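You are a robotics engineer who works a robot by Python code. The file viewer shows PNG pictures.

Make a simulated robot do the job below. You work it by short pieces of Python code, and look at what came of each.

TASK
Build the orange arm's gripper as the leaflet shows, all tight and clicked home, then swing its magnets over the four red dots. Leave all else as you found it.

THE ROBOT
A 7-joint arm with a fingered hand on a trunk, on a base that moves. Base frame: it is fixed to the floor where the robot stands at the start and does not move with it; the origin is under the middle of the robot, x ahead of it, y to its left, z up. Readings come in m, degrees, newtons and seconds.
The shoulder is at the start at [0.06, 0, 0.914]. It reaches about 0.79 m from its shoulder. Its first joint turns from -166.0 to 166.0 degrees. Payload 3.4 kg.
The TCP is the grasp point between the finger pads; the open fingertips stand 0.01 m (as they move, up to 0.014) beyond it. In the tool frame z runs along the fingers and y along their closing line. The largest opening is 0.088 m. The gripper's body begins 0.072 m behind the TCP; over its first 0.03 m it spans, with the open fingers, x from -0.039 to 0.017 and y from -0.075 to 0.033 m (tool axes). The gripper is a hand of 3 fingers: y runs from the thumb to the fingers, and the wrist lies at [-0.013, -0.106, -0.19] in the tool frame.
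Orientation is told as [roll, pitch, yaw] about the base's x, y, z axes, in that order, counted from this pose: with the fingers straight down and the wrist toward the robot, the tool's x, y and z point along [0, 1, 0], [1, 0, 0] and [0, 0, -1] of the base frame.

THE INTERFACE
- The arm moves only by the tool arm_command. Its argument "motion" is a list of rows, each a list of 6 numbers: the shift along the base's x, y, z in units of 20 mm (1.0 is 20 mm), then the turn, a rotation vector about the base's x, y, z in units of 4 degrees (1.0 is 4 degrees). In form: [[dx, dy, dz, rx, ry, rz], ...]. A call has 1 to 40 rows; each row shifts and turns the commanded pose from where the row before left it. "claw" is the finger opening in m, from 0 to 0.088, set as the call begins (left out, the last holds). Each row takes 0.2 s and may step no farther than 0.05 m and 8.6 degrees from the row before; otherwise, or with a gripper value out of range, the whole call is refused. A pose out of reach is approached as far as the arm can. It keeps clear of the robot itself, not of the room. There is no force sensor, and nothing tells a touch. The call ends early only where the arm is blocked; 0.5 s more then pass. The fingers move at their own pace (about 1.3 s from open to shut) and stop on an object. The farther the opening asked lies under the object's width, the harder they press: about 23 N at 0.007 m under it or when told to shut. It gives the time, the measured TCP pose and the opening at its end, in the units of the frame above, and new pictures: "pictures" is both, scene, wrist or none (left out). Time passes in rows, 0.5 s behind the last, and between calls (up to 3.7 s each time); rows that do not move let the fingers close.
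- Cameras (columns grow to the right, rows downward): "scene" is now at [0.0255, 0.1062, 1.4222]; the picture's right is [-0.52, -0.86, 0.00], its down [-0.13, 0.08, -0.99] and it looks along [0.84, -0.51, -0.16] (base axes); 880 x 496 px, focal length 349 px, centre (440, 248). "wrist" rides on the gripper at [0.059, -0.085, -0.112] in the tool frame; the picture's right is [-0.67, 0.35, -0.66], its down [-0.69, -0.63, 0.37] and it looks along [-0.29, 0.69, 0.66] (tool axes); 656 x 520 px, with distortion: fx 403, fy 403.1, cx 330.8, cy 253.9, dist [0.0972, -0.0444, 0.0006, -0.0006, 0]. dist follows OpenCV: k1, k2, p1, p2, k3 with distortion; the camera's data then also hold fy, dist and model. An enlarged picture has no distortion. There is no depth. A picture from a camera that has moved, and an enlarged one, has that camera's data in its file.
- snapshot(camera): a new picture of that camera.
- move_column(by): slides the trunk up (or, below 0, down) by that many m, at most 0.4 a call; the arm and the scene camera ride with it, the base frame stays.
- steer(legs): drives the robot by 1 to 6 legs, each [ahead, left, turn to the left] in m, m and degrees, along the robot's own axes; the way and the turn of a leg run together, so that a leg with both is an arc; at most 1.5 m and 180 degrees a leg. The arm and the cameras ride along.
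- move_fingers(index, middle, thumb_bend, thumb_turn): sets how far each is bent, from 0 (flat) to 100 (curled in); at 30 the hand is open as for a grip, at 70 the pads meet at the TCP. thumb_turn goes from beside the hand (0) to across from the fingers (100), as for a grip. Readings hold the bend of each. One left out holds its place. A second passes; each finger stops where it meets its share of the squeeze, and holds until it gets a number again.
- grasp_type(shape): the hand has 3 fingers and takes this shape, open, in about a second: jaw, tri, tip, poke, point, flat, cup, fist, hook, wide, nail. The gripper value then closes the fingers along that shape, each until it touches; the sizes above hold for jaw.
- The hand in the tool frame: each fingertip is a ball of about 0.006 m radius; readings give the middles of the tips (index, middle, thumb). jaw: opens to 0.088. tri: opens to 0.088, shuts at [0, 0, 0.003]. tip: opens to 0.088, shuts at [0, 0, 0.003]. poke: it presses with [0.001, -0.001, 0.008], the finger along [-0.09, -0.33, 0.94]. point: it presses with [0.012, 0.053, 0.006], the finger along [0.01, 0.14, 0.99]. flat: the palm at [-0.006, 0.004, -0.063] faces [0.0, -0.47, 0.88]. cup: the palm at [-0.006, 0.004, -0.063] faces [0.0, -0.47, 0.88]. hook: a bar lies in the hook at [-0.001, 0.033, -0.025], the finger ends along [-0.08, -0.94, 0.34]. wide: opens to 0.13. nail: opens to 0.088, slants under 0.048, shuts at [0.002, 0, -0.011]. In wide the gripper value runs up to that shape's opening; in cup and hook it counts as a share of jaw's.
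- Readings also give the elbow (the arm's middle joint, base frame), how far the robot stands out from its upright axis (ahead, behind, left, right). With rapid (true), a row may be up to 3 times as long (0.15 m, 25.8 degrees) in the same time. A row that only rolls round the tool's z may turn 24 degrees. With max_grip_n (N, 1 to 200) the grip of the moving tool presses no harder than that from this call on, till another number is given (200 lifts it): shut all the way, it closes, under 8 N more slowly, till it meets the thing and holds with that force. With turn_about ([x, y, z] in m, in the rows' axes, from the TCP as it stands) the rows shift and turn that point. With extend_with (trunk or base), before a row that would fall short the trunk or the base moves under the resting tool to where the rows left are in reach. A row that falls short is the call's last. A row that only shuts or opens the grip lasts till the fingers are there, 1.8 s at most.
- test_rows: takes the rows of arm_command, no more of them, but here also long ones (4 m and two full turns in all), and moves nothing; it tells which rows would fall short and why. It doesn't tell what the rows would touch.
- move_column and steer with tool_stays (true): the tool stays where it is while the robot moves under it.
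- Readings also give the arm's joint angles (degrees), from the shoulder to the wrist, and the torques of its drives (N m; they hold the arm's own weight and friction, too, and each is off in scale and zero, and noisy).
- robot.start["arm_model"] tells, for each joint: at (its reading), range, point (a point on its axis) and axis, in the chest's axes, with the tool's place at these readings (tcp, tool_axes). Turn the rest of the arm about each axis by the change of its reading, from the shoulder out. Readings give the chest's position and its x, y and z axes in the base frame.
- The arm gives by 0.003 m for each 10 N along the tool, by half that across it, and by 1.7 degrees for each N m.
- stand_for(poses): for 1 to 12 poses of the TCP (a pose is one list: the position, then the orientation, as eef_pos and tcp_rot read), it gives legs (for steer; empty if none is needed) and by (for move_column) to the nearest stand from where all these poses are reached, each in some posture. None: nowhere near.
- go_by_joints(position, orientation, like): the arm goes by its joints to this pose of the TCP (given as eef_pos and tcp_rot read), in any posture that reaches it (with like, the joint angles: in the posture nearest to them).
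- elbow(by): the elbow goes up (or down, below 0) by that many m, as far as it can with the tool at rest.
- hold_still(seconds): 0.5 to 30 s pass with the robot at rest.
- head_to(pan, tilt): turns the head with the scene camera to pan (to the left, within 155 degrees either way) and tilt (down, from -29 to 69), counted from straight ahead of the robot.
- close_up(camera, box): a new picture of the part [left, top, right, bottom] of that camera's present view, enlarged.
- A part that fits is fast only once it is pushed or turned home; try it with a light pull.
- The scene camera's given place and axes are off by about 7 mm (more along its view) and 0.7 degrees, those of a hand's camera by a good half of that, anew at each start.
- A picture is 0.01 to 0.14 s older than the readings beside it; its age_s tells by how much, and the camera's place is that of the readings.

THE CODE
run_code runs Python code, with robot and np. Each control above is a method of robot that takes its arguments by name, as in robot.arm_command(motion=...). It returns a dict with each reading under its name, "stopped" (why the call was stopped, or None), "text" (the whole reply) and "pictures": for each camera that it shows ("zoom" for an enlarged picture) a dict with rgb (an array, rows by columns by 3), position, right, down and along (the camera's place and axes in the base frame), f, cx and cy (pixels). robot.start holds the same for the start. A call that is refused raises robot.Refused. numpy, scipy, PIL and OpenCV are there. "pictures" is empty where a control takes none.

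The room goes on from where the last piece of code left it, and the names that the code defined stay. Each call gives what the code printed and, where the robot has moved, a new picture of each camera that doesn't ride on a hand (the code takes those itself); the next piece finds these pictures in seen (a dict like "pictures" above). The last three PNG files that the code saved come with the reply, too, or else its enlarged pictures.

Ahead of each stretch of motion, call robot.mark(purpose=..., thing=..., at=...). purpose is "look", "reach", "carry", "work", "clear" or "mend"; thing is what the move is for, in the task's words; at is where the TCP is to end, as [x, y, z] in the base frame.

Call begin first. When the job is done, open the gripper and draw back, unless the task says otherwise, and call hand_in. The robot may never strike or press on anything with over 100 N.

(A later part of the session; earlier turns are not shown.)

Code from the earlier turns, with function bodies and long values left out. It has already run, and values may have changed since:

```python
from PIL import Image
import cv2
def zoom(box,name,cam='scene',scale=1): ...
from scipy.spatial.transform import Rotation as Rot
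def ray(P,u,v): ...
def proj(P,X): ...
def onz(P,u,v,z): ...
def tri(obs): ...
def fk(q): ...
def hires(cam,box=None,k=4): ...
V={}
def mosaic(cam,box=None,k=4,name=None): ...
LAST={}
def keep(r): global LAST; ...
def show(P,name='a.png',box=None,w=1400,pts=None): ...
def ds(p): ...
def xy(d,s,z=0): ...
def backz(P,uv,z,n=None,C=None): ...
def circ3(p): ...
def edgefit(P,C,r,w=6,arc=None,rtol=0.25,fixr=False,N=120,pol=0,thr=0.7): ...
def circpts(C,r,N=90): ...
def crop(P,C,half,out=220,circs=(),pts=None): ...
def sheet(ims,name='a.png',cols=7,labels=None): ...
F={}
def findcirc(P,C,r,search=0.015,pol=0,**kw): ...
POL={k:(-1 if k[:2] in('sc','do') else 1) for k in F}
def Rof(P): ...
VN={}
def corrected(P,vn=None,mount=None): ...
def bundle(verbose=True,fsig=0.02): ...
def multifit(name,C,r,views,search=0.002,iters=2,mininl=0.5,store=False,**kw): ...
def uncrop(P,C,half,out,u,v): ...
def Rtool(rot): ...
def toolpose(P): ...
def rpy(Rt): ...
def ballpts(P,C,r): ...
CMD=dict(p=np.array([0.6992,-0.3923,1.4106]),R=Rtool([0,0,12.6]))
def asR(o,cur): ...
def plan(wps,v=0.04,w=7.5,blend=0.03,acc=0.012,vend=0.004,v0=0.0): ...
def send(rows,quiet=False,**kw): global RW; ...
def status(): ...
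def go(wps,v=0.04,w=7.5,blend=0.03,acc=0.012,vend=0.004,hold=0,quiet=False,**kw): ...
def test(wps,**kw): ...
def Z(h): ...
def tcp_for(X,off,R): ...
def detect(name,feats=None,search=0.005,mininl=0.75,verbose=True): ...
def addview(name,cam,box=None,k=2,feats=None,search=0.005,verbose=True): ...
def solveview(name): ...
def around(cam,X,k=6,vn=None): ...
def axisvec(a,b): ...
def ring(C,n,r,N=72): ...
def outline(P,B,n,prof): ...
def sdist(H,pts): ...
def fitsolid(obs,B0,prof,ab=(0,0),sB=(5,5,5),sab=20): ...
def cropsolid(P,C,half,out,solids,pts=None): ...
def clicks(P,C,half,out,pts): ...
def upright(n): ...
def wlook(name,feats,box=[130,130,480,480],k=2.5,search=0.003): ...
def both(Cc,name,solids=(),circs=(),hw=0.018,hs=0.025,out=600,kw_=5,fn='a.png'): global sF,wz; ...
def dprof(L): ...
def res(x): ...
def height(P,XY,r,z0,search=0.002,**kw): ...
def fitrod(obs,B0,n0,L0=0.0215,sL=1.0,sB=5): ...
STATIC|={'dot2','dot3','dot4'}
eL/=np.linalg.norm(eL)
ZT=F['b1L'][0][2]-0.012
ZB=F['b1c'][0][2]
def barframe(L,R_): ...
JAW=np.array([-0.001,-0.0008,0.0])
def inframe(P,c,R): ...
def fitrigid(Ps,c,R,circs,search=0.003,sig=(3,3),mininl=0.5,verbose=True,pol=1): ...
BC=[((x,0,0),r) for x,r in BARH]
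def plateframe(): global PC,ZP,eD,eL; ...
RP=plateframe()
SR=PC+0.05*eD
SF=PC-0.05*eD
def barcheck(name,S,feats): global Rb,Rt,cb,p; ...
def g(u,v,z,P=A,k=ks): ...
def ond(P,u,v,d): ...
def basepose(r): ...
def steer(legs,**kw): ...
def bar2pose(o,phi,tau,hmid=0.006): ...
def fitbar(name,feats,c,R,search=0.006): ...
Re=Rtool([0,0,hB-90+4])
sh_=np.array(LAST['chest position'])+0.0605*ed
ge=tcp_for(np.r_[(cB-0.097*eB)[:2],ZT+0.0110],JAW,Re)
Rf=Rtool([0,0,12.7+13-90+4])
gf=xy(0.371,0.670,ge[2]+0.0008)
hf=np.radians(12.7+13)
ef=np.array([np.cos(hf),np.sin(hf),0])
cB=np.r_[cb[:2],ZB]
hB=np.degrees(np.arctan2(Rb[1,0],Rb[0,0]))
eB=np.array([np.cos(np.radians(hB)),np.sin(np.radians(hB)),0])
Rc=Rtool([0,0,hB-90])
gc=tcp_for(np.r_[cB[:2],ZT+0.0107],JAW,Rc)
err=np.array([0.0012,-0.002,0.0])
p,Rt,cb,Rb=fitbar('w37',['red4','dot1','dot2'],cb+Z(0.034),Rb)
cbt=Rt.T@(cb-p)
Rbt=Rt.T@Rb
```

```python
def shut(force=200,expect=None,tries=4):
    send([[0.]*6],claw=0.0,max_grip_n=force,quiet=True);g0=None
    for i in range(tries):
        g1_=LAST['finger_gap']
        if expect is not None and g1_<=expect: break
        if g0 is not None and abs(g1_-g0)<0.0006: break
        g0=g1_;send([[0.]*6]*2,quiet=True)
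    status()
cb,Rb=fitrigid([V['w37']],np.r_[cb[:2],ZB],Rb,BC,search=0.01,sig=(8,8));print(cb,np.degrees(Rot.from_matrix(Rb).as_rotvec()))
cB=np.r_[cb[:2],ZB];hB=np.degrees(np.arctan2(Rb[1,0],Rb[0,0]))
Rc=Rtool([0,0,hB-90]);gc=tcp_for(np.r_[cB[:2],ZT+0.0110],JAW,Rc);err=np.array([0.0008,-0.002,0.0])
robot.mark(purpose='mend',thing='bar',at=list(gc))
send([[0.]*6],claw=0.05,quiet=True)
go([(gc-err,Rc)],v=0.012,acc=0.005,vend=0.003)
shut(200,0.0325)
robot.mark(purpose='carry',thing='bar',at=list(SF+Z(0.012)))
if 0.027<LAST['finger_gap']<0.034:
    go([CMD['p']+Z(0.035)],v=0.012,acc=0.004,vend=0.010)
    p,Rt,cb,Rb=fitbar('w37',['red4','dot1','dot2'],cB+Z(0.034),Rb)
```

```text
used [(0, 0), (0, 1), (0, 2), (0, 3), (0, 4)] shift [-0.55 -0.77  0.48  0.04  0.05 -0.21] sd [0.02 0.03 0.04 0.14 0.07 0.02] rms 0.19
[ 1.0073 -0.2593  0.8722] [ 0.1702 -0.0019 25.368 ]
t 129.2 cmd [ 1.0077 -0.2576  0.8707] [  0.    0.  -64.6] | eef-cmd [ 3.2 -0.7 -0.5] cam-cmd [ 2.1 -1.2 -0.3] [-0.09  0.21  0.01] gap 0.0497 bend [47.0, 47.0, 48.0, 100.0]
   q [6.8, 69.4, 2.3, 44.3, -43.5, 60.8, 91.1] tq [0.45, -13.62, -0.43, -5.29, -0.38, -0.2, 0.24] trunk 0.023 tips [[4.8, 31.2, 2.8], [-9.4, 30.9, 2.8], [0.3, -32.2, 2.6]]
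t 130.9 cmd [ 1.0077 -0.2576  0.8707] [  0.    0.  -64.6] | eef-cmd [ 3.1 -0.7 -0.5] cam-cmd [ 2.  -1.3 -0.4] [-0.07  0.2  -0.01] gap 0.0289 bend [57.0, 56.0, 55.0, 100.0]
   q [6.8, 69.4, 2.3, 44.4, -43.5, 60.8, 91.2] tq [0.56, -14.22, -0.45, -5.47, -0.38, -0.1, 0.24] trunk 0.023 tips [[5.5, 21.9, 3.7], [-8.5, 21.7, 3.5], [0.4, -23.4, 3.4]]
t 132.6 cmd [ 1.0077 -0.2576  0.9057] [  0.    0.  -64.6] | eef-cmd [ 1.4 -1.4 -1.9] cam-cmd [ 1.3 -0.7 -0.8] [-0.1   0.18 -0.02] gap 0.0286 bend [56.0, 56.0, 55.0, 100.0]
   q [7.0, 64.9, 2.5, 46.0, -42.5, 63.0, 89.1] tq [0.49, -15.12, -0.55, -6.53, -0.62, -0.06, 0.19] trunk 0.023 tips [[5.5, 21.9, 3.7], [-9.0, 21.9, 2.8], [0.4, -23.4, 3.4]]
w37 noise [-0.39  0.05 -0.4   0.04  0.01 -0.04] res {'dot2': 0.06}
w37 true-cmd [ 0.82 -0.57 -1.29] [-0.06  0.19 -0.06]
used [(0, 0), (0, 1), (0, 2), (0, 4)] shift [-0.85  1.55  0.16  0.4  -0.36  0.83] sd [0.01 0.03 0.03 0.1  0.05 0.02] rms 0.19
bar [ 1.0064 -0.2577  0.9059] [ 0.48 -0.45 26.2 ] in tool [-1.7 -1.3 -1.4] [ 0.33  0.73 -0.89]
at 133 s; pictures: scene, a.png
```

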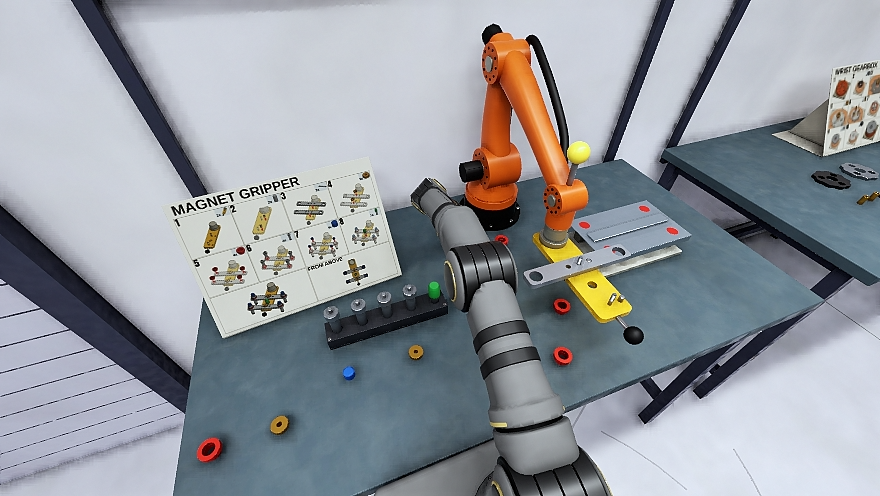

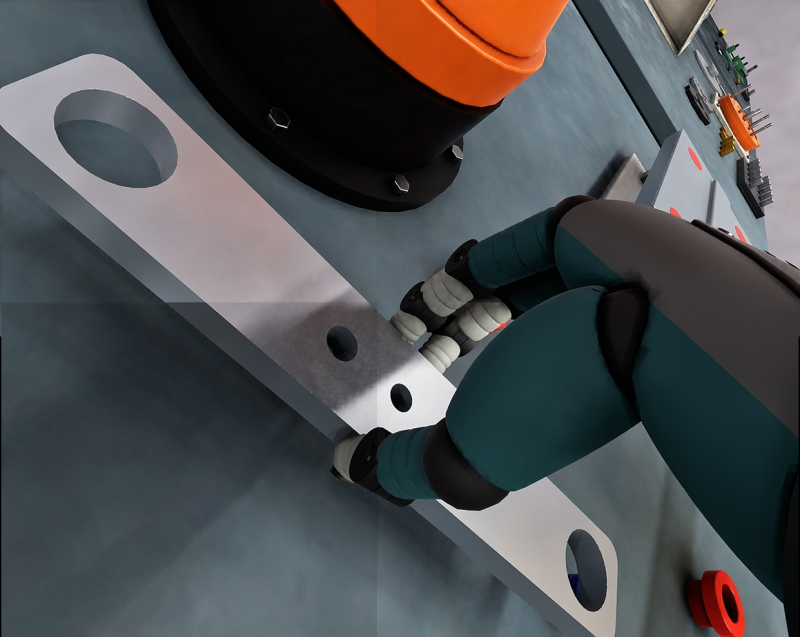

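```python
cbt=Rt.T@(cb-p);Rbt=Rt.T@Rb
for k in ('b1L','b1l','b1c','b1r','b1R','b2F','b2f','b2c','b2n','b2N','pD_rear','pD_front'): STATIC.discard(k)
addview('s38','scene',[480,195,700,370],6,feats=['dot1','dot2','dot3','dot4','pS','red2','red3','red4','studR','studF'],search=0.003);solveview('s38')
for k,sg in (('rL',1),('rR',-1)):
    o=findcirc(V['s38'],SR+Z(0.012)+sg*0.1*eL,0.0133,0.003,pol=1);F[k]=[o['C'],0.0133];POL[k]=1;print(k,RP.T@(o['C']-SR)*1e3,o['r'],o['inl'])
R2=RP@Rbt.T;hov=tcp_for(SF+Z(0.031+0.012+0.005),cbt,R2)-np.array([0.0015,-0.001,0])
wps=[(xy(0.40,0.62,1.02),CMD['R']),(xy(0.27,0.59,1.075),Rtool([0,0,-25])),(xy(0.15,0.66,1.085),R2),(hov+Z(0.035),R2),(hov,R2)]
test(wps,v=0.035,acc=0.008,w=6)
go(wps,v=0.035,acc=0.008,w=6,vend=0.003)
barcheck('w38',SF,['pS','rL','rR','red4','red3','red2','studR','sc1','sc2','dot1','dot4','dot2','dot3'])
```

```text
s38 [('dot1', [0.0, 0.1]), ('dot2', [0.0, 0.2]), ('dot3', [-0.0, 0.2]), ('pS', [-0.0, 0.0]), ('red2', [0.0, 0.0]), ('red3', [0.0, 0.1]), ('red4', [-0.0, 0.1]), ('studR', [0.0, 0.0]), ('studF', [0.1, 0.0])]
s38 noise [ 0.28  0.18 -0.08 -0.   -0.   -0.01] res {'dot1': 0.02, 'dot2': 0.03, 'dot3': 0.03, 'pS': 0.03, 'red2': 0.01, 'red3': 0.03, 'red4': 0.01, 'studR': 0.04, 'studF': 0.04}
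rL [99.9894  0.3234 12.    ] 0.01331885335350196 1.0
rR [-100.0773    0.551    12.    ] 0.013314138365375483 1.0
25 every row is in reach
fingertips at the last pose, as now bent (base frame): [[0.715, -0.465, 1.043], [0.719, -0.479, 1.043], [0.673, -0.48, 1.042]]
t 138.6 cmd [ 0.694  -0.4738  1.0462] [-0.7 -0.3 11.3] | eef-cmd [ 2.4 -1.4 -2. ] cam-cmd [ 1.3 -1.8 -1.1] [-0.18 -0.33 -0.11] gap 0.0287 bend [56.0, 56.0, 55.0, 100.0]
   q [-31.4, -18.8, -90.9, 117.0, 19.2, 44.3, -73.5] tq [1.25, 2.66, 2.45, -5.6, 0.53, -0.32, 0.26] trunk 0.023 tips [[5.5, 21.9, 3.7], [-7.9, 20.9, 3.2], [0.9, -22.9, 1.8]]
w38 noise [ 0.12  0.12  0.22 -0.05 -0.05  0.05] res {'rL': 0.08, 'red4': 0.11, 'red2': 0.13, 'studR': 0.03, 'sc1': 0.07, 'dot2': 0.1, 'dot3': 0.12}
w38 true-cmd [ 1.55 -1.64 -0.79] [-0.23 -0.38 -0.07]
used [(0, 0), (0, 1), (0, 2), (0, 4)] shift [-0.06  0.56 -0.14  0.16  0.12 -0.99] sd [0.03 0.01 0.03 0.03 0.1  0.02] rms 0.23
to stud [-0.07  0.04 47.07] rot [-0.24  0.12 -1.06] in tool [-1.18 -1.23 -1.31]
at 139 s; pictures: scene, a.png
```

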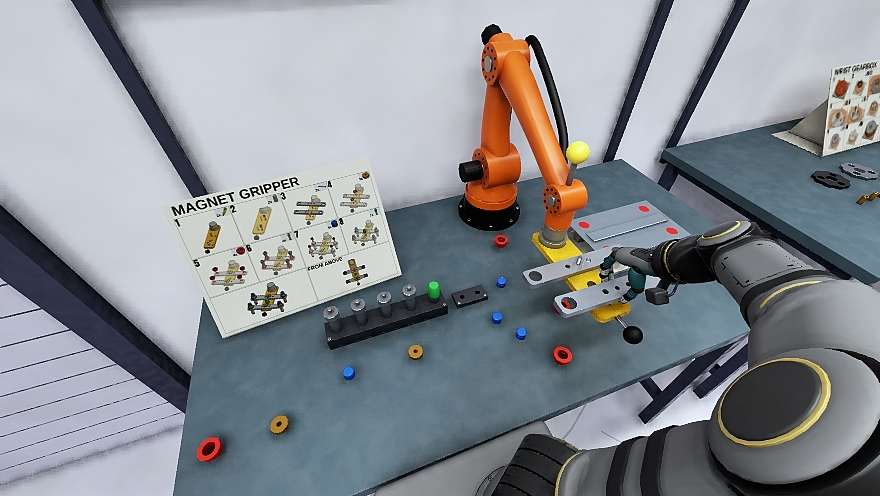

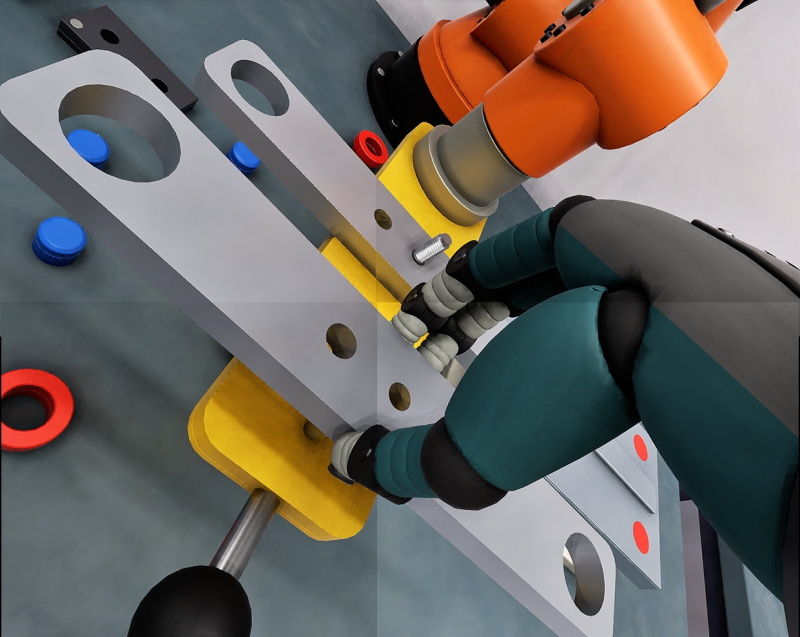

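```python
cbt=Rt.T@(cb-p);Rbt=Rt.T@Rb
Rn=RP@Rb.T@CMD['R']
robot.mark(purpose='work',thing='bar',at=list(CMD['p']-Z(0.036)))
go([(CMD['p']-Z(0.012),Rn),(CMD['p']-Z(0.0358),Rn)],v=0.0045,acc=0.002,vend=0.002,blend=0.001)
barcheck('w39',SF,['pS','rL','rR','red4','red3','red2','studR','sc1','sc2','dot1','dot4','dot2','dot3'])
```

```text
t 141.1 cmd [ 0.694  -0.4738  1.0104] [-0.6 -0.1 12.4] | eef-cmd [ 1.3 -0.7  0.1] cam-cmd [ 1.6 -1.2 -0.1] [-0.2  -0.24 -0.06] gap 0.0287 bend [56.0, 56.0, 55.0, 100.0]
   q [-40.4, -23.0, -99.6, 119.4, 15.8, 39.1, -74.7] tq [0.51, 3.52, 2.21, -5.34, 0.28, -0.23, 0.22] trunk 0.023 tips [[5.5, 21.9, 3.7], [-7.9, 20.9, 3.2], [0.7, -22.3, 2.3]]
w39 noise [-0.15  0.07 -0.09  0.02 -0.01  0.06] res {'rL': 0.09, 'red2': 0.14, 'studR': 0.05, 'sc2': 0.05, 'dot3': 0.25}
w39 true-cmd [ 1.54 -0.96 -0.15] [-0.17 -0.24  0.  ]
used [(0, 0), (0, 1), (0, 2), (0, 4)] shift [-0.1  -0.01  0.14 -0.05 -0.1  -0.06] sd [0.03 0.02 0.03 0.03 0.1  0.02] rms 0.29
to stud [ 0.58 -0.03 12.06] rot [ 0.04 -0.01  0.  ] in tool [-1.17 -1.33 -1.46]
at 141 s; pictures: scene, a.png
```

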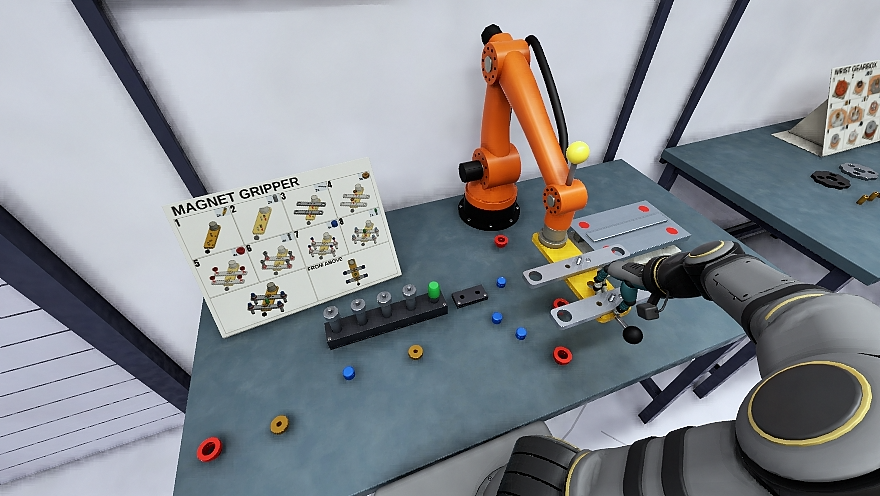

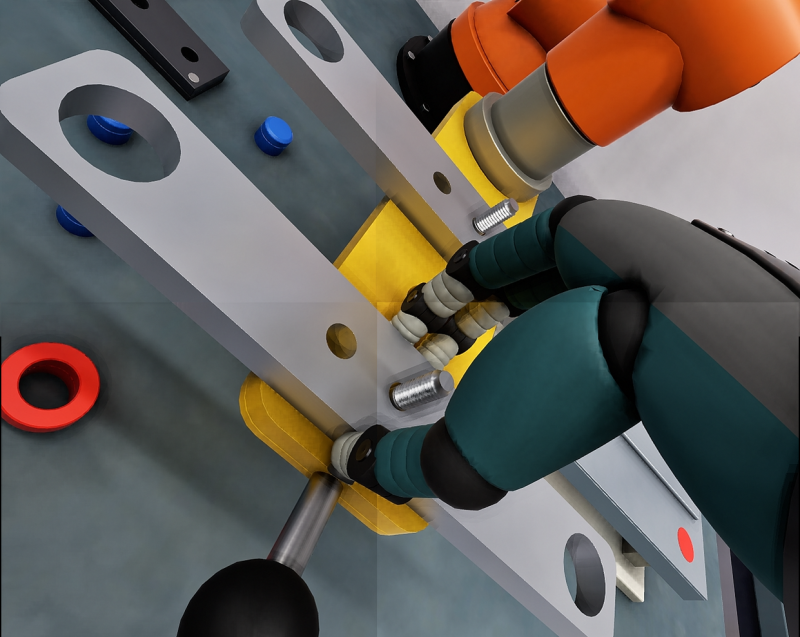

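```python
robot.mark(purpose='clear',thing='bar',at=list(CMD['p']+Z(0.06)))
send([[0.]*6],claw=0.048,quiet=True)
go([CMD['p']+Z(0.035),CMD['p']+Z(0.06)+0.02*eL],v=0.025,acc=0.008,vend=0.014,blend=0.012)
print(ZT,F['nutR'],F['nutL'],F['red2'])
def sideview(P,C,half,z0,z1,out=12):
    "picture resampled on the upright plane through C that faces the camera; mm grid"
    d=C-P['position'];d[2]=0;d/=np.linalg.norm(d);r_=np.cross(d,[0,0,1.])
    xs=np.arange(-half*1e3*out,half*1e3*out)/out*1e-3;zs=z1-np.arange((z1-z0)*1e3*out)/out*1e-3
    X=C[None,None,:]*[1,1,0]+xs[None,:,None]*r_+zs[:,None,None]*Z(1.);q=proj(P,X.reshape(-1,3)).reshape(len(zs),len(xs),2).astype(np.float32)
    return cv2.remap(P['rgb'],q[...,0],q[...,1],cv2.INTER_CUBIC)
C=F['nutR'][0]
NUT=[(C,0.016,(255,0,255)),(C-Z(0.010),0.016,(0,255,0)),(np.r_[C[:2],ZT],0.010,(0,255,255))]
R_=F['red2'][0];RED=[(R_,0.018,(255,0,255)),(R_-Z(0.008),0.018,(0,255,0)),(np.r_[R_[:2],ZT],0.013,(0,255,255))]
ims=[crop(V[v],C-Z(0.007),0.024,450,NUT) for v in ('s0','w0','w22')]+[crop(V[v],R_-Z(0.01),0.026,450,RED) for v in ('s0','s2','w35')]
sheet(ims,'a.png',3)
```

```text
t 143.9 cmd [ 0.6898 -0.4543  1.0704] [-0.6 -0.1 12.4] | eef-cmd [ 0.   0.1 -0.5] cam-cmd [ 2.4 -0.8 -0.8] [-0.23 -0.22  0.03] gap 0.049 bend [48.0, 48.0, 47.0, 100.0]
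   q [-16.3, -17.7, -74.2, 118.0, 19.4, 48.1, -71.0] tq [0.79, 0.2, 1.75, -4.94, 0.23, -0.11, 0.22] trunk 0.023 tips [[5.1, 29.9, 3.7], [-8.8, 29.4, 2.9], [-0.2, -30.9, 2.1]]
0.8597380609333518 [array([ 0.718 , -0.1071,  0.8743]), np.float64(0.004447297738076982)] [array([0.6091, 0.1484, 0.8743]), np.float64(0.004322581791342921)] [array([ 0.6659, -0.405 ,  0.8793]), np.float64(0.010287351281310262)]
at 144 s; pictures: scene, a.png
```

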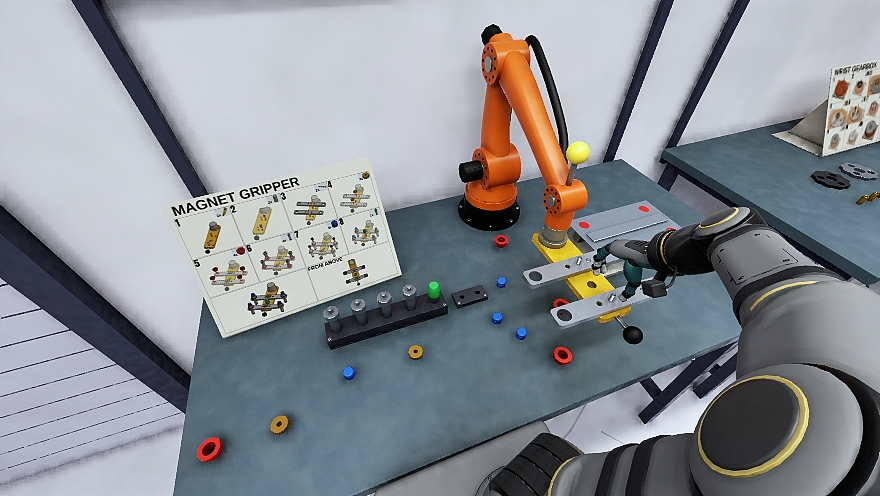

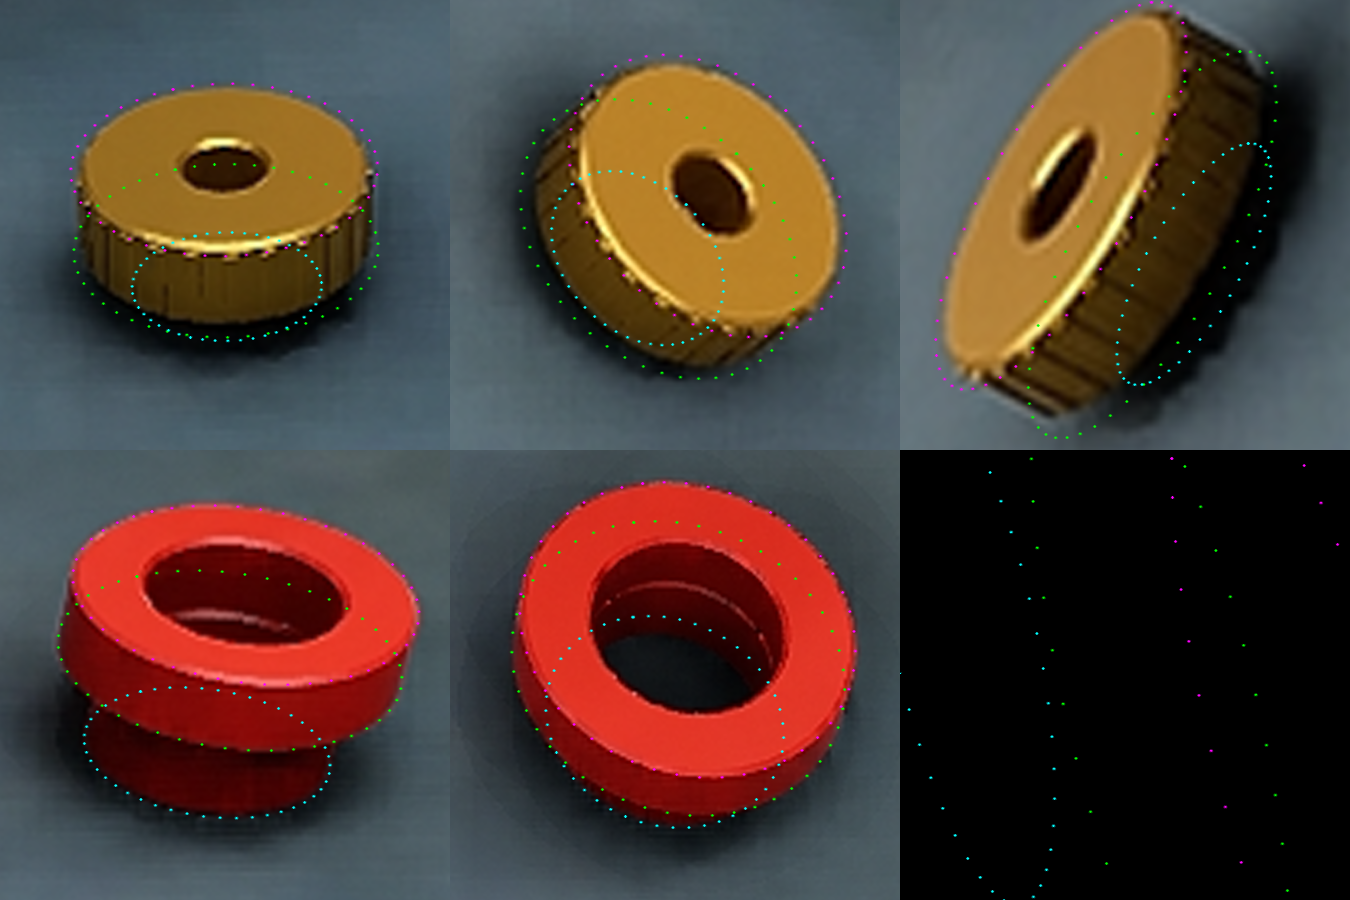

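```python
def barholes(view):
    for b,S in (('r',SR),('f',SF)):
        for k,x,r in (('L',0.1,0.0133),('l',0.025,0.00535),('R',-0.1,0.0133)):
            o=findcirc(V[view],S+Z(0.012)+x*eL,r,0.002,pol=1,rtol=0.06)
            if o and o['inl']>0.6: F[b+k]=[o['C'],r];POL[b+k]=1;print(b+k,(RP.T@(o['C']-S)*1e3).round(2)[:2],round(o['inl'],2),end=' | ')
    print()
addview('s40','scene',[480,195,700,370],6,feats=['dot1','dot2','dot3','dot4','pS','red2','red3','red4','studR','studF'],search=0.003);solveview('s40');barholes('s40')
NUTO=np.array([-0.002,-0.001,0.0])
def nutpose(S,yaw,z): R=Rtool([0,0,yaw]);return (tcp_for(np.r_[S[:2],z],NUTO,R),R)
for S,(a,b) in ((SF,(120,-80)),(SR,(100,-60))):
    rows=plan([nutpose(S,a,1.07)]+[nutpose(S,y,1.04) for y in np.arange(a,b-1,-20)],v=0.1,w=20,acc=0.1,vend=0.1,blend=0)
    print(len(rows),robot.test_rows(motion=rows)['text'][:400])
N1=F['nutR'][0];gN,RN=nutpose(N1,40,ZT+0.0135)
robot.mark(purpose='reach',thing='thumb nut',at=list(gN))
go([(xy(0.14,0.60,1.06),Rtool([0,0,25])),(gN+Z(0.08),RN),(gN+Z(0.02),RN)],claw=0.046,vend=0.003)
p,Rt=wlook('w41',['nutR','nutL','sc3','sc4','sc1'],box=[0,0,656,520],k=1.9)
show(V['w41'],'a.png',w=800)
```

```text
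s40 [('dot1', [0.1, 0.1]), ('dot2', [0.0, 0.2]), ('pS', [0.0, 0.0]), ('red2', [0.1, 0.0]), ('red4', [0.1, 0.1]), ('studR', [0.1, 0.0]), ('studF', [0.2, 0.0])]
s40 noise [ 0.25  0.15 -0.1   0.   -0.   -0.01] res {'dot1': 0.01, 'dot2': 0.02, 'pS': 0.06, 'red2': 0.01, 'red4': 0.03, 'studR': 0.04, 'studF': 0.08}
rL [99.97  0.31] 1.0 | rl [24.95  0.42] 1.0 | fL [99.98 -1.39] 1.0 | fl [24.96 -0.48] 1.0 | 
16 every row is in reach
fingertips at the last pose, as now bent (base frame): [[0.709, -0.507, 1.035], [0.695, -0.509, 1.036], [0.693, -0.448, 1.036]]
13 every row is in reach
fingertips at the last pose, as now bent (base frame): [[0.816, -0.48, 1.035], [0.804, -0.487, 1.036], [0.781, -0.43, 1.036]]
t 147.6 cmd [ 0.7175 -0.1049  0.8932] [ 0.  0. 40.] | eef-cmd [ 0.9 -0.  -0.1] cam-cmd [ 1.3 -0.7  0.2] [ 0.02 -0.11  0.17] gap 0.0463 bend [49.0, 50.0, 48.0, 100.0]
   q [-56.2, 18.5, -58.0, 143.4, 108.8, 31.0, -124.7] tq [1.16, -4.3, -1.44, -3.5, 0.19, 0.29, 0.16] trunk 0.023 tips [[5.2, 28.7, 4.5], [-8.9, 27.9, 3.0], [0.0, -29.8, 2.9]]
w41 noise [ 0.52  0.46 -0.64  0.03  0.03 -0.  ] res {'nutR': 0.03, 'sc3': 0.04, 'sc1': 0.01}
w41 true-cmd [ 1.79 -0.2  -0.52] [ 0.06 -0.09  0.17]
at 148 s; pictures: scene, a.png
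```

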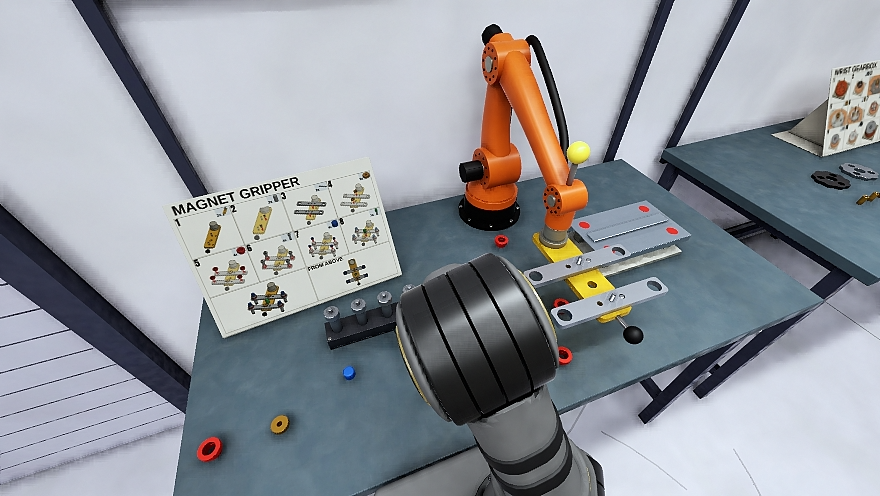

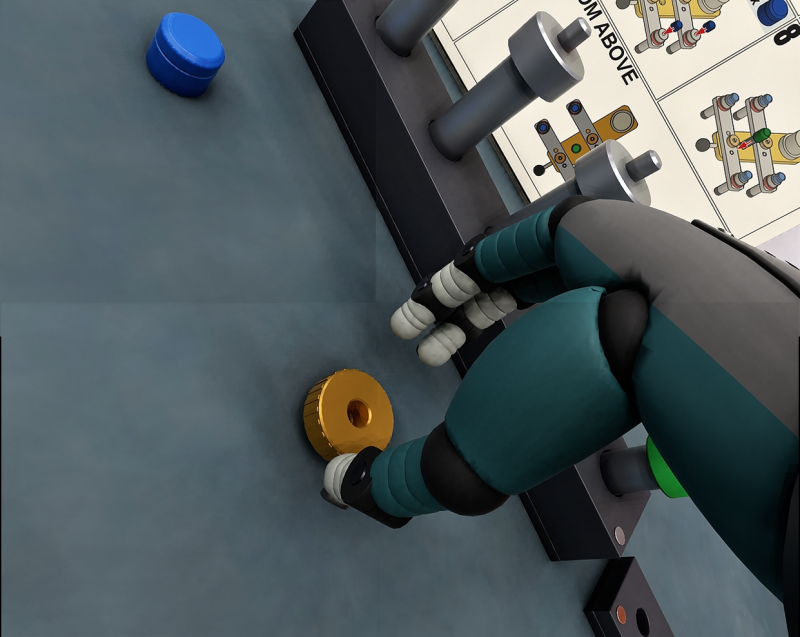

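```python
err=p-CMD['p']
wz=around('wrist',N1,5,VN['w41'])
for r0,zz in ((0.0143,0.875),(0.0048,0.875),(0.0042,0.8743)):
    o=edgefit(wz,np.r_[N1[:2],zz],r0,w=5,rtol=0.06);print(r0,o and ((o['C']-N1)*1e3,o['r'],o['inl']))
im0=crop(wz,N1-Z(0.003),0.019,500,[(np.r_[N1[:2],0.875],0.0143),(N1,0.0042)])
go([gN-err],v=0.01,acc=0.005,vend=0.003)
shut(15,0.024)
robot.mark(purpose='carry',thing='thumb nut',at=list(SF+Z(0.04)))
go([CMD['p']+Z(0.04)],v=0.015,acc=0.005,vend=0.012)
p,Rt=wlook('w42',['nutL','sc3','sc4','sc1'],box=[0,0,656,520],k=1.9)
Cn=p+Rt@np.array([-0.002,-0.001,-0.0018]);wz=around('wrist',Cn,5,VN['w42'])
sheet([im0,crop(wz,Cn-Z(0.003),0.019,500,[(Cn,0.0143),(Cn,0.0042)])],'a.png',2)
```

```text
0.0143 (array([-0.0057,  0.0026,  0.6701]), np.float64(0.014385289700411577), np.float64(0.7416666666666667))
0.0048 (array([-0.0198,  0.0131,  0.6701]), np.float64(0.004978523209507235), np.float64(0.975))
0.0042 (array([ 0.0102,  0.0238, -0.0299]), np.float64(0.004403865576615281), np.float64(0.8583333333333333))
t 148.7 cmd [ 0.7157 -0.1047  0.8738] [ 0.  0. 40.] | eef-cmd [ 0.7 -1.  -0.7] cam-cmd [ 1.  -0.3  0.7] [-0.09 -0.08  0.12] gap 0.0463 bend [49.0, 50.0, 48.0, 100.0]
   q [-54.3, 25.0, -55.4, 143.4, 116.3, 35.9, -129.4] tq [0.99, -4.82, -1.64, -2.6, 0.24, 0.32, 0.12] trunk 0.023 tips [[5.2, 28.7, 4.5], [-8.9, 27.9, 3.0], [0.0, -29.8, 2.9]]
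t 150.5 cmd [ 0.7157 -0.1047  0.8738] [ 0.  0. 40.] | eef-cmd [ 0.5 -0.8 -0.8] cam-cmd [ 0.8 -0.1  0.7] [-0.07 -0.08  0.16] gap 0.0193 bend [62.0, 60.0, 59.0, 100.0]
   q [-54.3, 25.0, -55.4, 143.5, 116.4, 35.9, -129.4] tq [0.64, -5.55, -2.12, -3.01, 0.1, 0.15, 0.25] trunk 0.023 tips [[5.0, 15.2, 3.6], [-10.0, 16.0, 3.5], [-0.4, -18.0, 2.0]]
t 151.7 cmd [ 0.7157 -0.1047  0.9138] [ 0.  0. 40.] | eef-cmd [ 2.2 -1.4  0.3] cam-cmd [ 3.3 -1.1  0.2] [ 0.   -0.19  0.11] gap 0.0184 bend [62.0, 61.0, 59.0, 100.0]
   q [-58.5, 9.6, -60.3, 143.8, 98.4, 24.2, -118.1] tq [0.75, -3.99, -1.01, -4.25, 0.14, 0.13, 0.23] trunk 0.023 tips [[6.3, 14.2, 3.7], [-10.2, 15.7, 4.0], [-0.4, -18.0, 2.0]]
w42 noise [-1.29  0.02 -0.51  0.    0.05  0.02] res {'sc3': 0.02, 'sc4': 0.03, 'sc1': 0.03}
w42 true-cmd [ 1.88 -1.02 -0.42] [ 0.   -0.14  0.13]
at 152 s; pictures: scene, a.png
```

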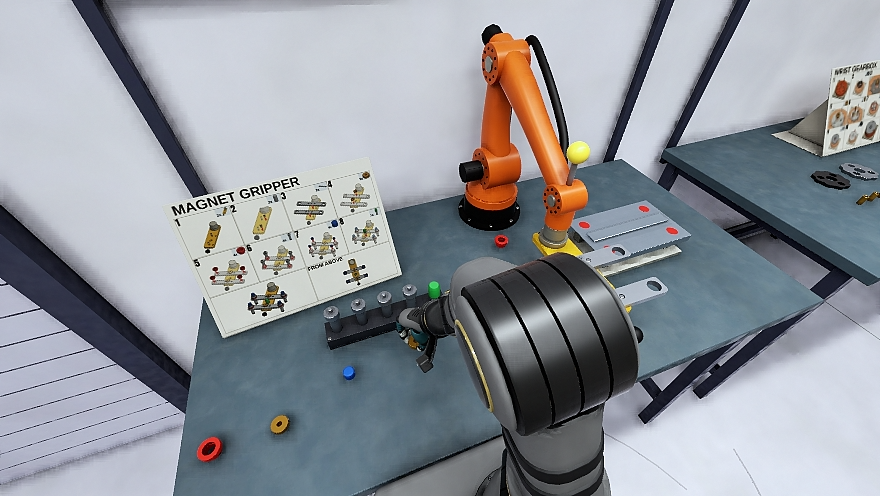

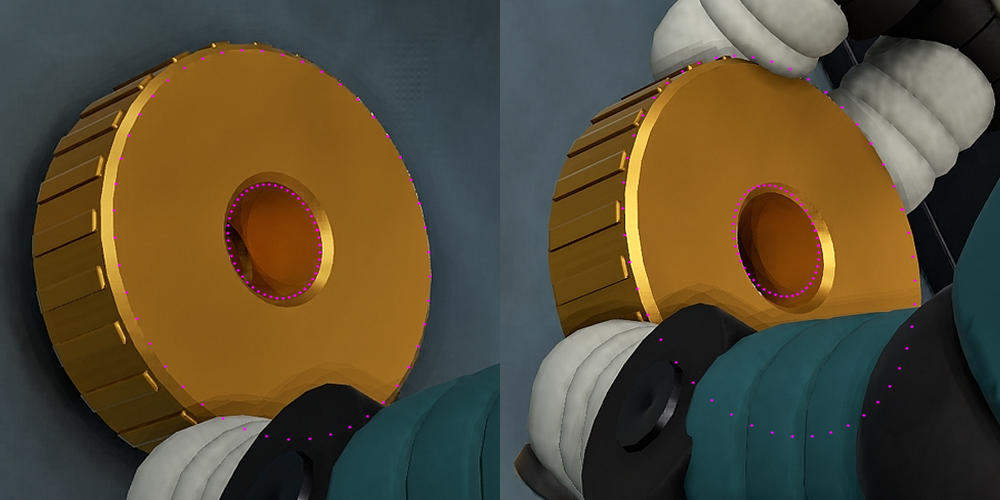

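```python
NC=[((0,0,0),0.01439),((0,0,0),0.00498),((0,0,-0.0006),0.0044)]
def fitround(P,c,R,circs,search=0.0015,sig=(2,3),mininl=0.35,verbose=True):
    "first circle is searched, the others follow it"
    Q=inframe(P,c,R);o=findcirc(Q,circs[0][0],circs[0][1],search,rtol=0.04,fixr=True)
    if o is not None: c=c+R@(o['C']-np.array(circs[0][0]))
    return fitrigid([P],c,R,circs,search=0.0003,sig=sig,mininl=mininl,pol=0,verbose=verbose)
cn,Rn=fitround(wz,Cn,np.eye(3),NC)
cnt=Rt.T@(cn-p);nnt=Rt.T@Rn[:,2];print(cnt*1e3,nnt)
def held(X,yaw,ct,nt_):
    R=Rtool([0,0,yaw]);R=upright(R@nt_)@R;return (np.array(X)-R@ct,R)
hp,hR=held(np.r_[SF[:2],1.050],110,cnt,nnt)
wps=[(xy(0.20,0.50,1.03),Rtool([0,0,55])),(xy(0.14,0.68,1.085),Rtool([0,0,90])),(hp+Z(0.03),hR),(hp-np.array([0.001,-0.0005,0]),hR)]
test(wps)
go(wps,vend=0.003)
PF=['pS','rL','rl','fL','fl','red4','red3','red2','studR','studF','sc1','sc2','sc3','sc4','dot1','dot4','dot2','dot3']
def roundcheck(name,S,circs,feats=None,half=0.019):
    global p,Rt,cn,Rn,wz
    p,Rt=wlook(name,feats or PF,box=[0,0,656,520],k=1.9,search=0.002)
    c0=p+Rt@cnt;wz=around('wrist',c0,4.5,VN.get(name))
    cn,Rn=fitround(wz,c0,upright(Rt@nnt).T,circs)
    print('to target',((cn-S)*1e3).round(2),'tilt',np.degrees(Rn[:2,2]).round(2),'in tool',(Rt.T@(cn-p)*1e3).round(2))
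    Q=inframe(wz,cn,Rn);im=crop(Q,np.array([0,0,-0.003]),half,500,[(np.array(C),r) for C,r in circs])
    Image.fromarray(np.hstack([cv2.resize(V[name]['rgb'],(630,500),interpolation=cv2.INTER_AREA),im])).save('a.png')
roundcheck('w43',SF,NC)
```

```text
used [(0, 1), (0, 2)] shift [ 0.27 -0.31  0.39 -0.87  2.05  0.  ] sd [0.99 0.08 0.99 0.33 0.26 3.  ] rms 0.4
[-2.78   -1.1518 -2.1932] [-0.013   0.039  -0.9992]
15 every row is in reach
fingertips at the last pose, as now bent (base frame): [[0.682, -0.465, 1.044], [0.696, -0.458, 1.044], [0.698, -0.493, 1.044]]
t 155.7 cmd [ 0.6906 -0.476   1.0478] [ -0.7  -2.2 110. ] | eef-cmd [ 2.6 -0.4 -1.4] cam-cmd [ 3.4 -0.7  0.3] [ 0.12 -0.35  0.16] gap 0.0189 bend [64.0, 61.0, 60.0, 100.0]
   q [-85.7, -50.2, -116.9, 71.9, -13.9, 108.5, -130.5] tq [0.67, 10.94, 4.2, -3.6, 0.4, 0.23, 0.22] trunk 0.023 tips [[5.8, 12.2, 2.8], [-8.5, 17.0, 3.6], [-0.3, -18.2, 3.5]]
w43 noise [-0.94  0.16 -0.51 -0.01  0.04  0.03] res {'pS': 0.0, 'rl': 0.05, 'studR': 0.02}
w43 true-cmd [ 2.37 -0.54 -0.21] [ 0.11 -0.31  0.19]
used [(0, 0), (0, 1), (0, 2)] shift [ 0.18 -0.76  0.08  2.35  0.79  0.01] sd [0.14 0.54 0.51 0.12 0.16 3.  ] rms 0.29
to target [ 2.2   0.48 50.26] tilt [ 0.49 -2.46] in tool [-3.75 -0.95 -2.26]
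at 156 s; pictures: scene, a.png
```

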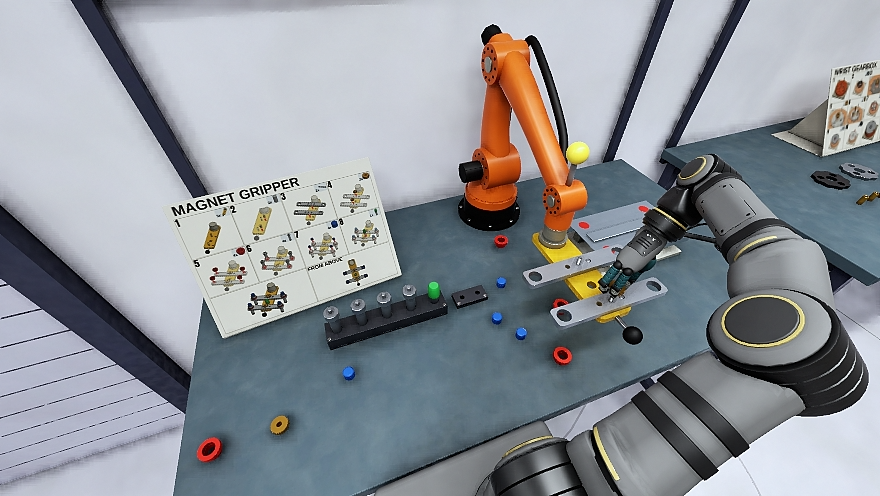

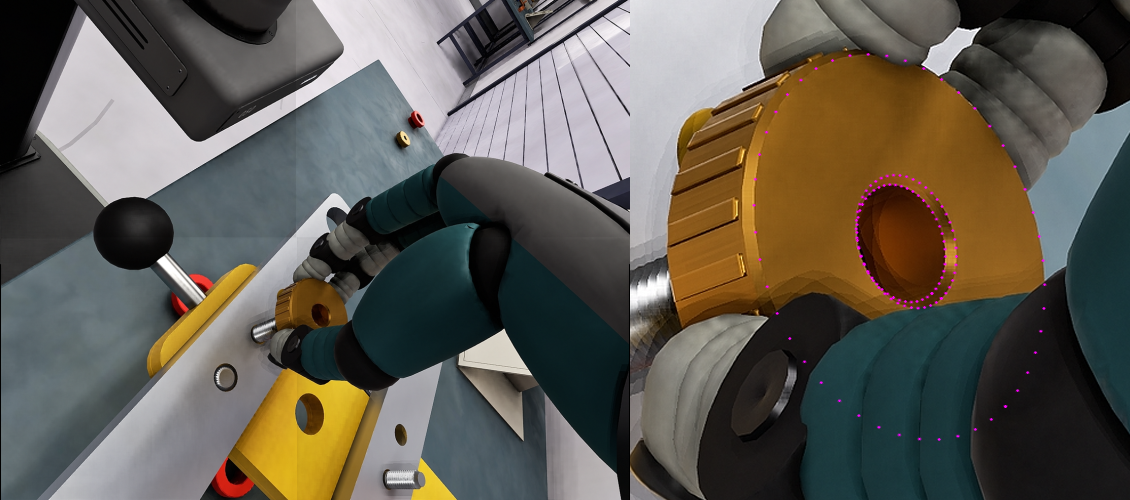

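```python
def cmdframe():
    return CMD['R'].T@(cn-CMD['p']),CMD['R'].T@Rn[:,2]
cc,nc=cmdframe();R1=upright(Rn[:,2])@CMD['R'];cnt=Rt.T@(cn-p);nnt=Rt.T@Rn[:,2]
T=np.r_[SF[:2],0]-np.array([0.0003,0,0])
robot.mark(purpose='work',thing='thumb nut',at=list(T+Z(1.04)-R1@cc))
go([(T+Z(1.047)-R1@cc,R1),(T+Z(1.039)-R1@cc,R1)],v=0.003,acc=0.002,w=2,vend=0.002,blend=0.001)
roundcheck('w44',SF,NC)
```

```text
t 157.1 cmd [ 0.6881 -0.4766  1.0369] [ -0.4   0.2 110. ] | eef-cmd [ 2.3 -0.4  0. ] cam-cmd [ 1.2 -0.6  1. ] [ 0.44 -0.13  0.15] gap 0.0197 bend [64.0, 62.0, 59.0, 100.0]
   q [-84.0, -49.1, -116.5, 75.7, -15.3, 105.2, -130.8] tq [1.3, 10.33, 3.83, -3.0, 0.29, 0.53, 0.27] trunk 0.023 tips [[5.8, 12.2, 2.8], [-9.0, 16.7, 1.0], [1.4, -17.3, 2.5]]
w44 noise [ 0.53  0.47 -0.4  -0.    0.    0.02] res {'pS': 0.08, 'rl': 0.06, 'studR': 0.03}
w44 true-cmd [ 1.7  -0.16  0.57] [ 0.43 -0.13  0.17]
used [(0, 0), (0, 1), (0, 2)] shift [-0.77 -0.74  0.64 -0.04 -2.37 -0.01] sd [0.15 0.52 0.53 0.14 0.14 3.  ] rms 0.34
to target [-1.35  0.   40.73] tilt [-2.21 -0.29] in tool [-3.27 -1.17 -2.91]
at 157 s; pictures: scene, a.png
```

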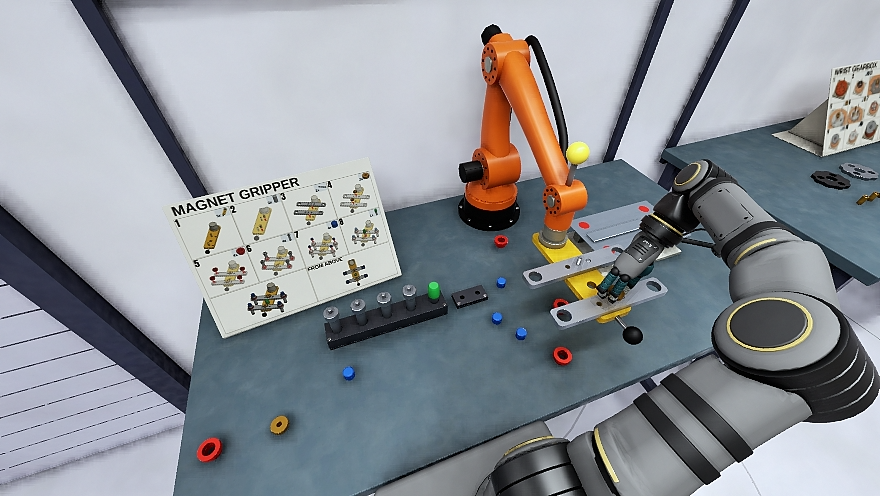

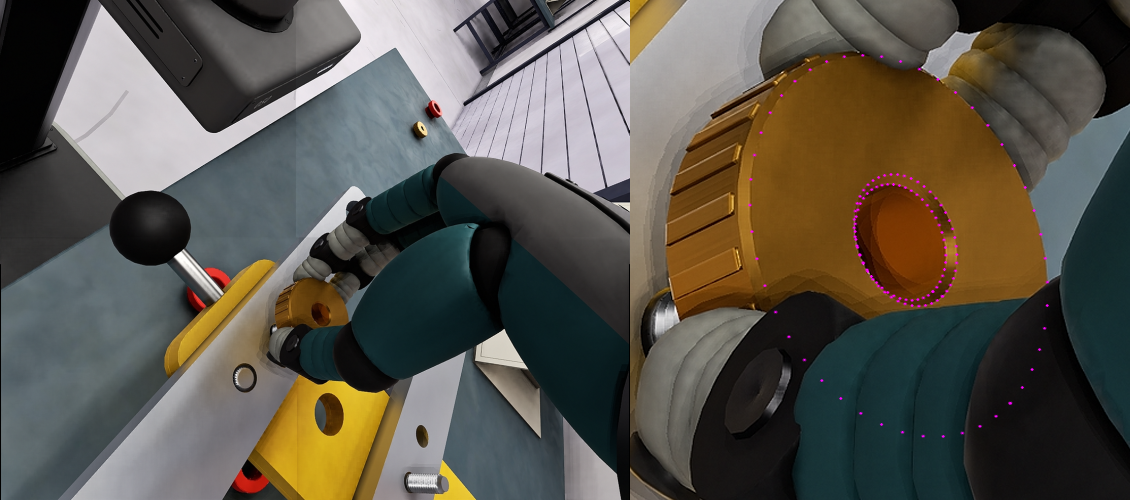

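```python
def arcrows(S,off,y1,z1,err,step=8.0):
    "turn the tool about the upright line through S, which sits at off (tool x,y)"
    y0=rpy(CMD['R'])[2];n_=int(np.ceil(abs(y1-y0)/step))+2
    wgt=np.ones(n_);wgt[[0,-1]]=0.33;wgt[[1,-2]]=0.67;t=np.cumsum(wgt)/wgt.sum()
    p0=CMD['p'].copy();R0_=CMD['R'].copy()
    def ideal(y,z):
        R=Rtool([0,0,y]);return np.r_[S[:2],z]-R@np.r_[off[:2],0]-np.r_[err[:2],0],R
    pi,Ri=ideal(y0,p0[2]);dp=p0-pi;dr=Rot.from_matrix(R0_@Ri.T).as_rotvec()
    rows=[];pp,RR=p0,R0_
    for ti in t:
        q,R=ideal(y0+(y1-y0)*ti,p0[2]+(z1-p0[2])*ti);fade=max(0,1-ti*4)
        q=q+dp*fade;R=Rot.from_rotvec(dr*fade).as_matrix()@R
        rows.append([float(x) for x in (*((q-pp)/0.02),*(np.degrees(Rot.from_matrix(R@RR.T).as_rotvec())/4))]);pp,RR=q,R
    return rows
ERR=np.array([0.0013,-0.0006,0])
send(arcrows(SF,np.array([-0.0033,-0.001]),-60,CMD['p'][2]-0.001,ERR))
roundcheck('w45',SF,NC)
```

```text
t 162.4 cmd [ 0.6966 -0.4754  1.0359] [  0.   0. -60.] | eef-cmd [1.4 0.1 0.5] cam-cmd [2.4 0.3 0.8] [-0.21 -0.1  -0.16] gap 0.0189 bend [63.0, 61.0, 60.0, 100.0]
   q [-42.7, 49.6, -109.3, 129.7, 62.3, 42.2, -24.4] tq [0.84, -3.84, -4.67, -3.33, -0.15, -0.32, 0.12] trunk 0.023 tips [[3.5, 13.2, 3.2], [-9.0, 16.3, 2.8], [-0.8, -18.4, 1.8]]
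w45 noise [-0.86 -0.1  -0.37 -0.01  0.04  0.03] res {'pS': 0.02, 'rl': 0.01, 'fl': 0.01, 'red3': 0.03, 'dot3': 0.05}
w45 true-cmd [1.51 0.16 0.45] [-0.21 -0.06 -0.13]
used [(0, 1), (0, 2)] shift [-0.44 -0.9  -0.35  1.43  0.16  0.02] sd [0.12 1.14 1.14 0.3  0.36 3.  ] rms 0.38
to target [-0.89 -0.33 38.57] tilt [-0.61 -1.34] in tool [-4.8  -0.59 -1.9 ]
at 162 s; pictures: scene, a.png
```

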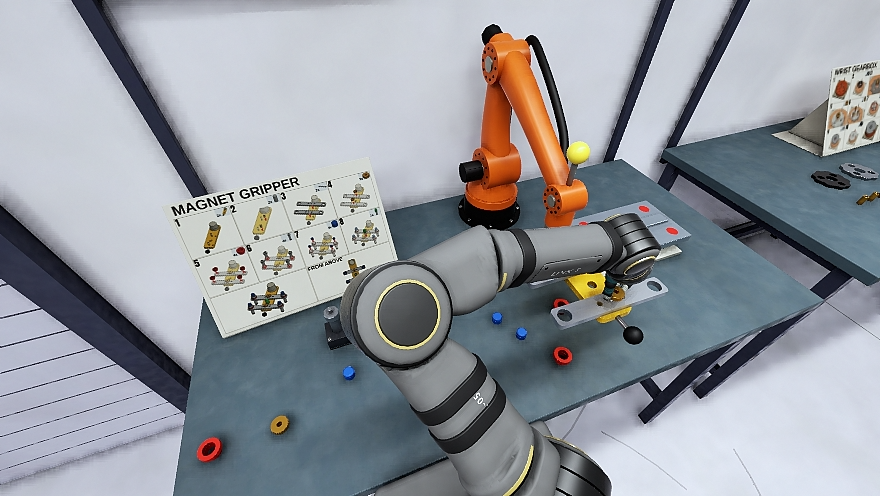

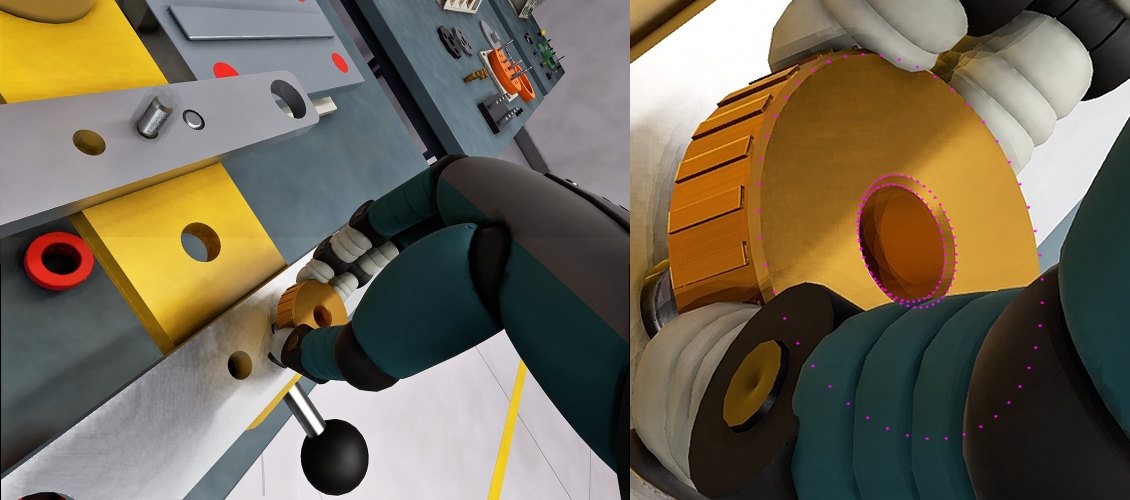

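```python
def nutheight(P,S,z0):
    o=findcirc(P,np.r_[S[:2],z0],0.00498,0.002,rtol=0.05)
    if o is None: return None
    oo,d=ray(P,*o['uv']);t=((S[:2]-oo[:2])@d[:2])/(d[:2]@d[:2]);X=oo+t*d
    return float(round((X[2]-ZP)*1e3,2)),float(round(np.linalg.norm(X[:2]-S[:2])*1e3,2)),float(round(o['r']*1e3,2)),float(round(o['inl'],2))
for v,z0 in (('w44',1.040),('w45',1.039)): print(v,nutheight(V[v],SF,z0))
print(nutheight(wz,SF,1.039))
sF=around('scene',SF+Z(0.035),6,VN['s40']);print(nutheight(sF,SF,1.039))
sheet([crop(sF,SF+Z(0.03),0.035,500,[(SF+Z(0.039),0.0144)])],'a.png',1);print(ds(LAST['elbow']))
```

```text
w44 (40.4, 1.27, 5.03, 0.67)
w45 (38.91, 1.09, 4.72, 0.6)
(38.96, 0.82, 4.82, 0.71)
(37.6, 1.04, 4.49, 0.89)
[0.0467 0.3838 1.272 ]
at 162 s; pictures: a.png
```

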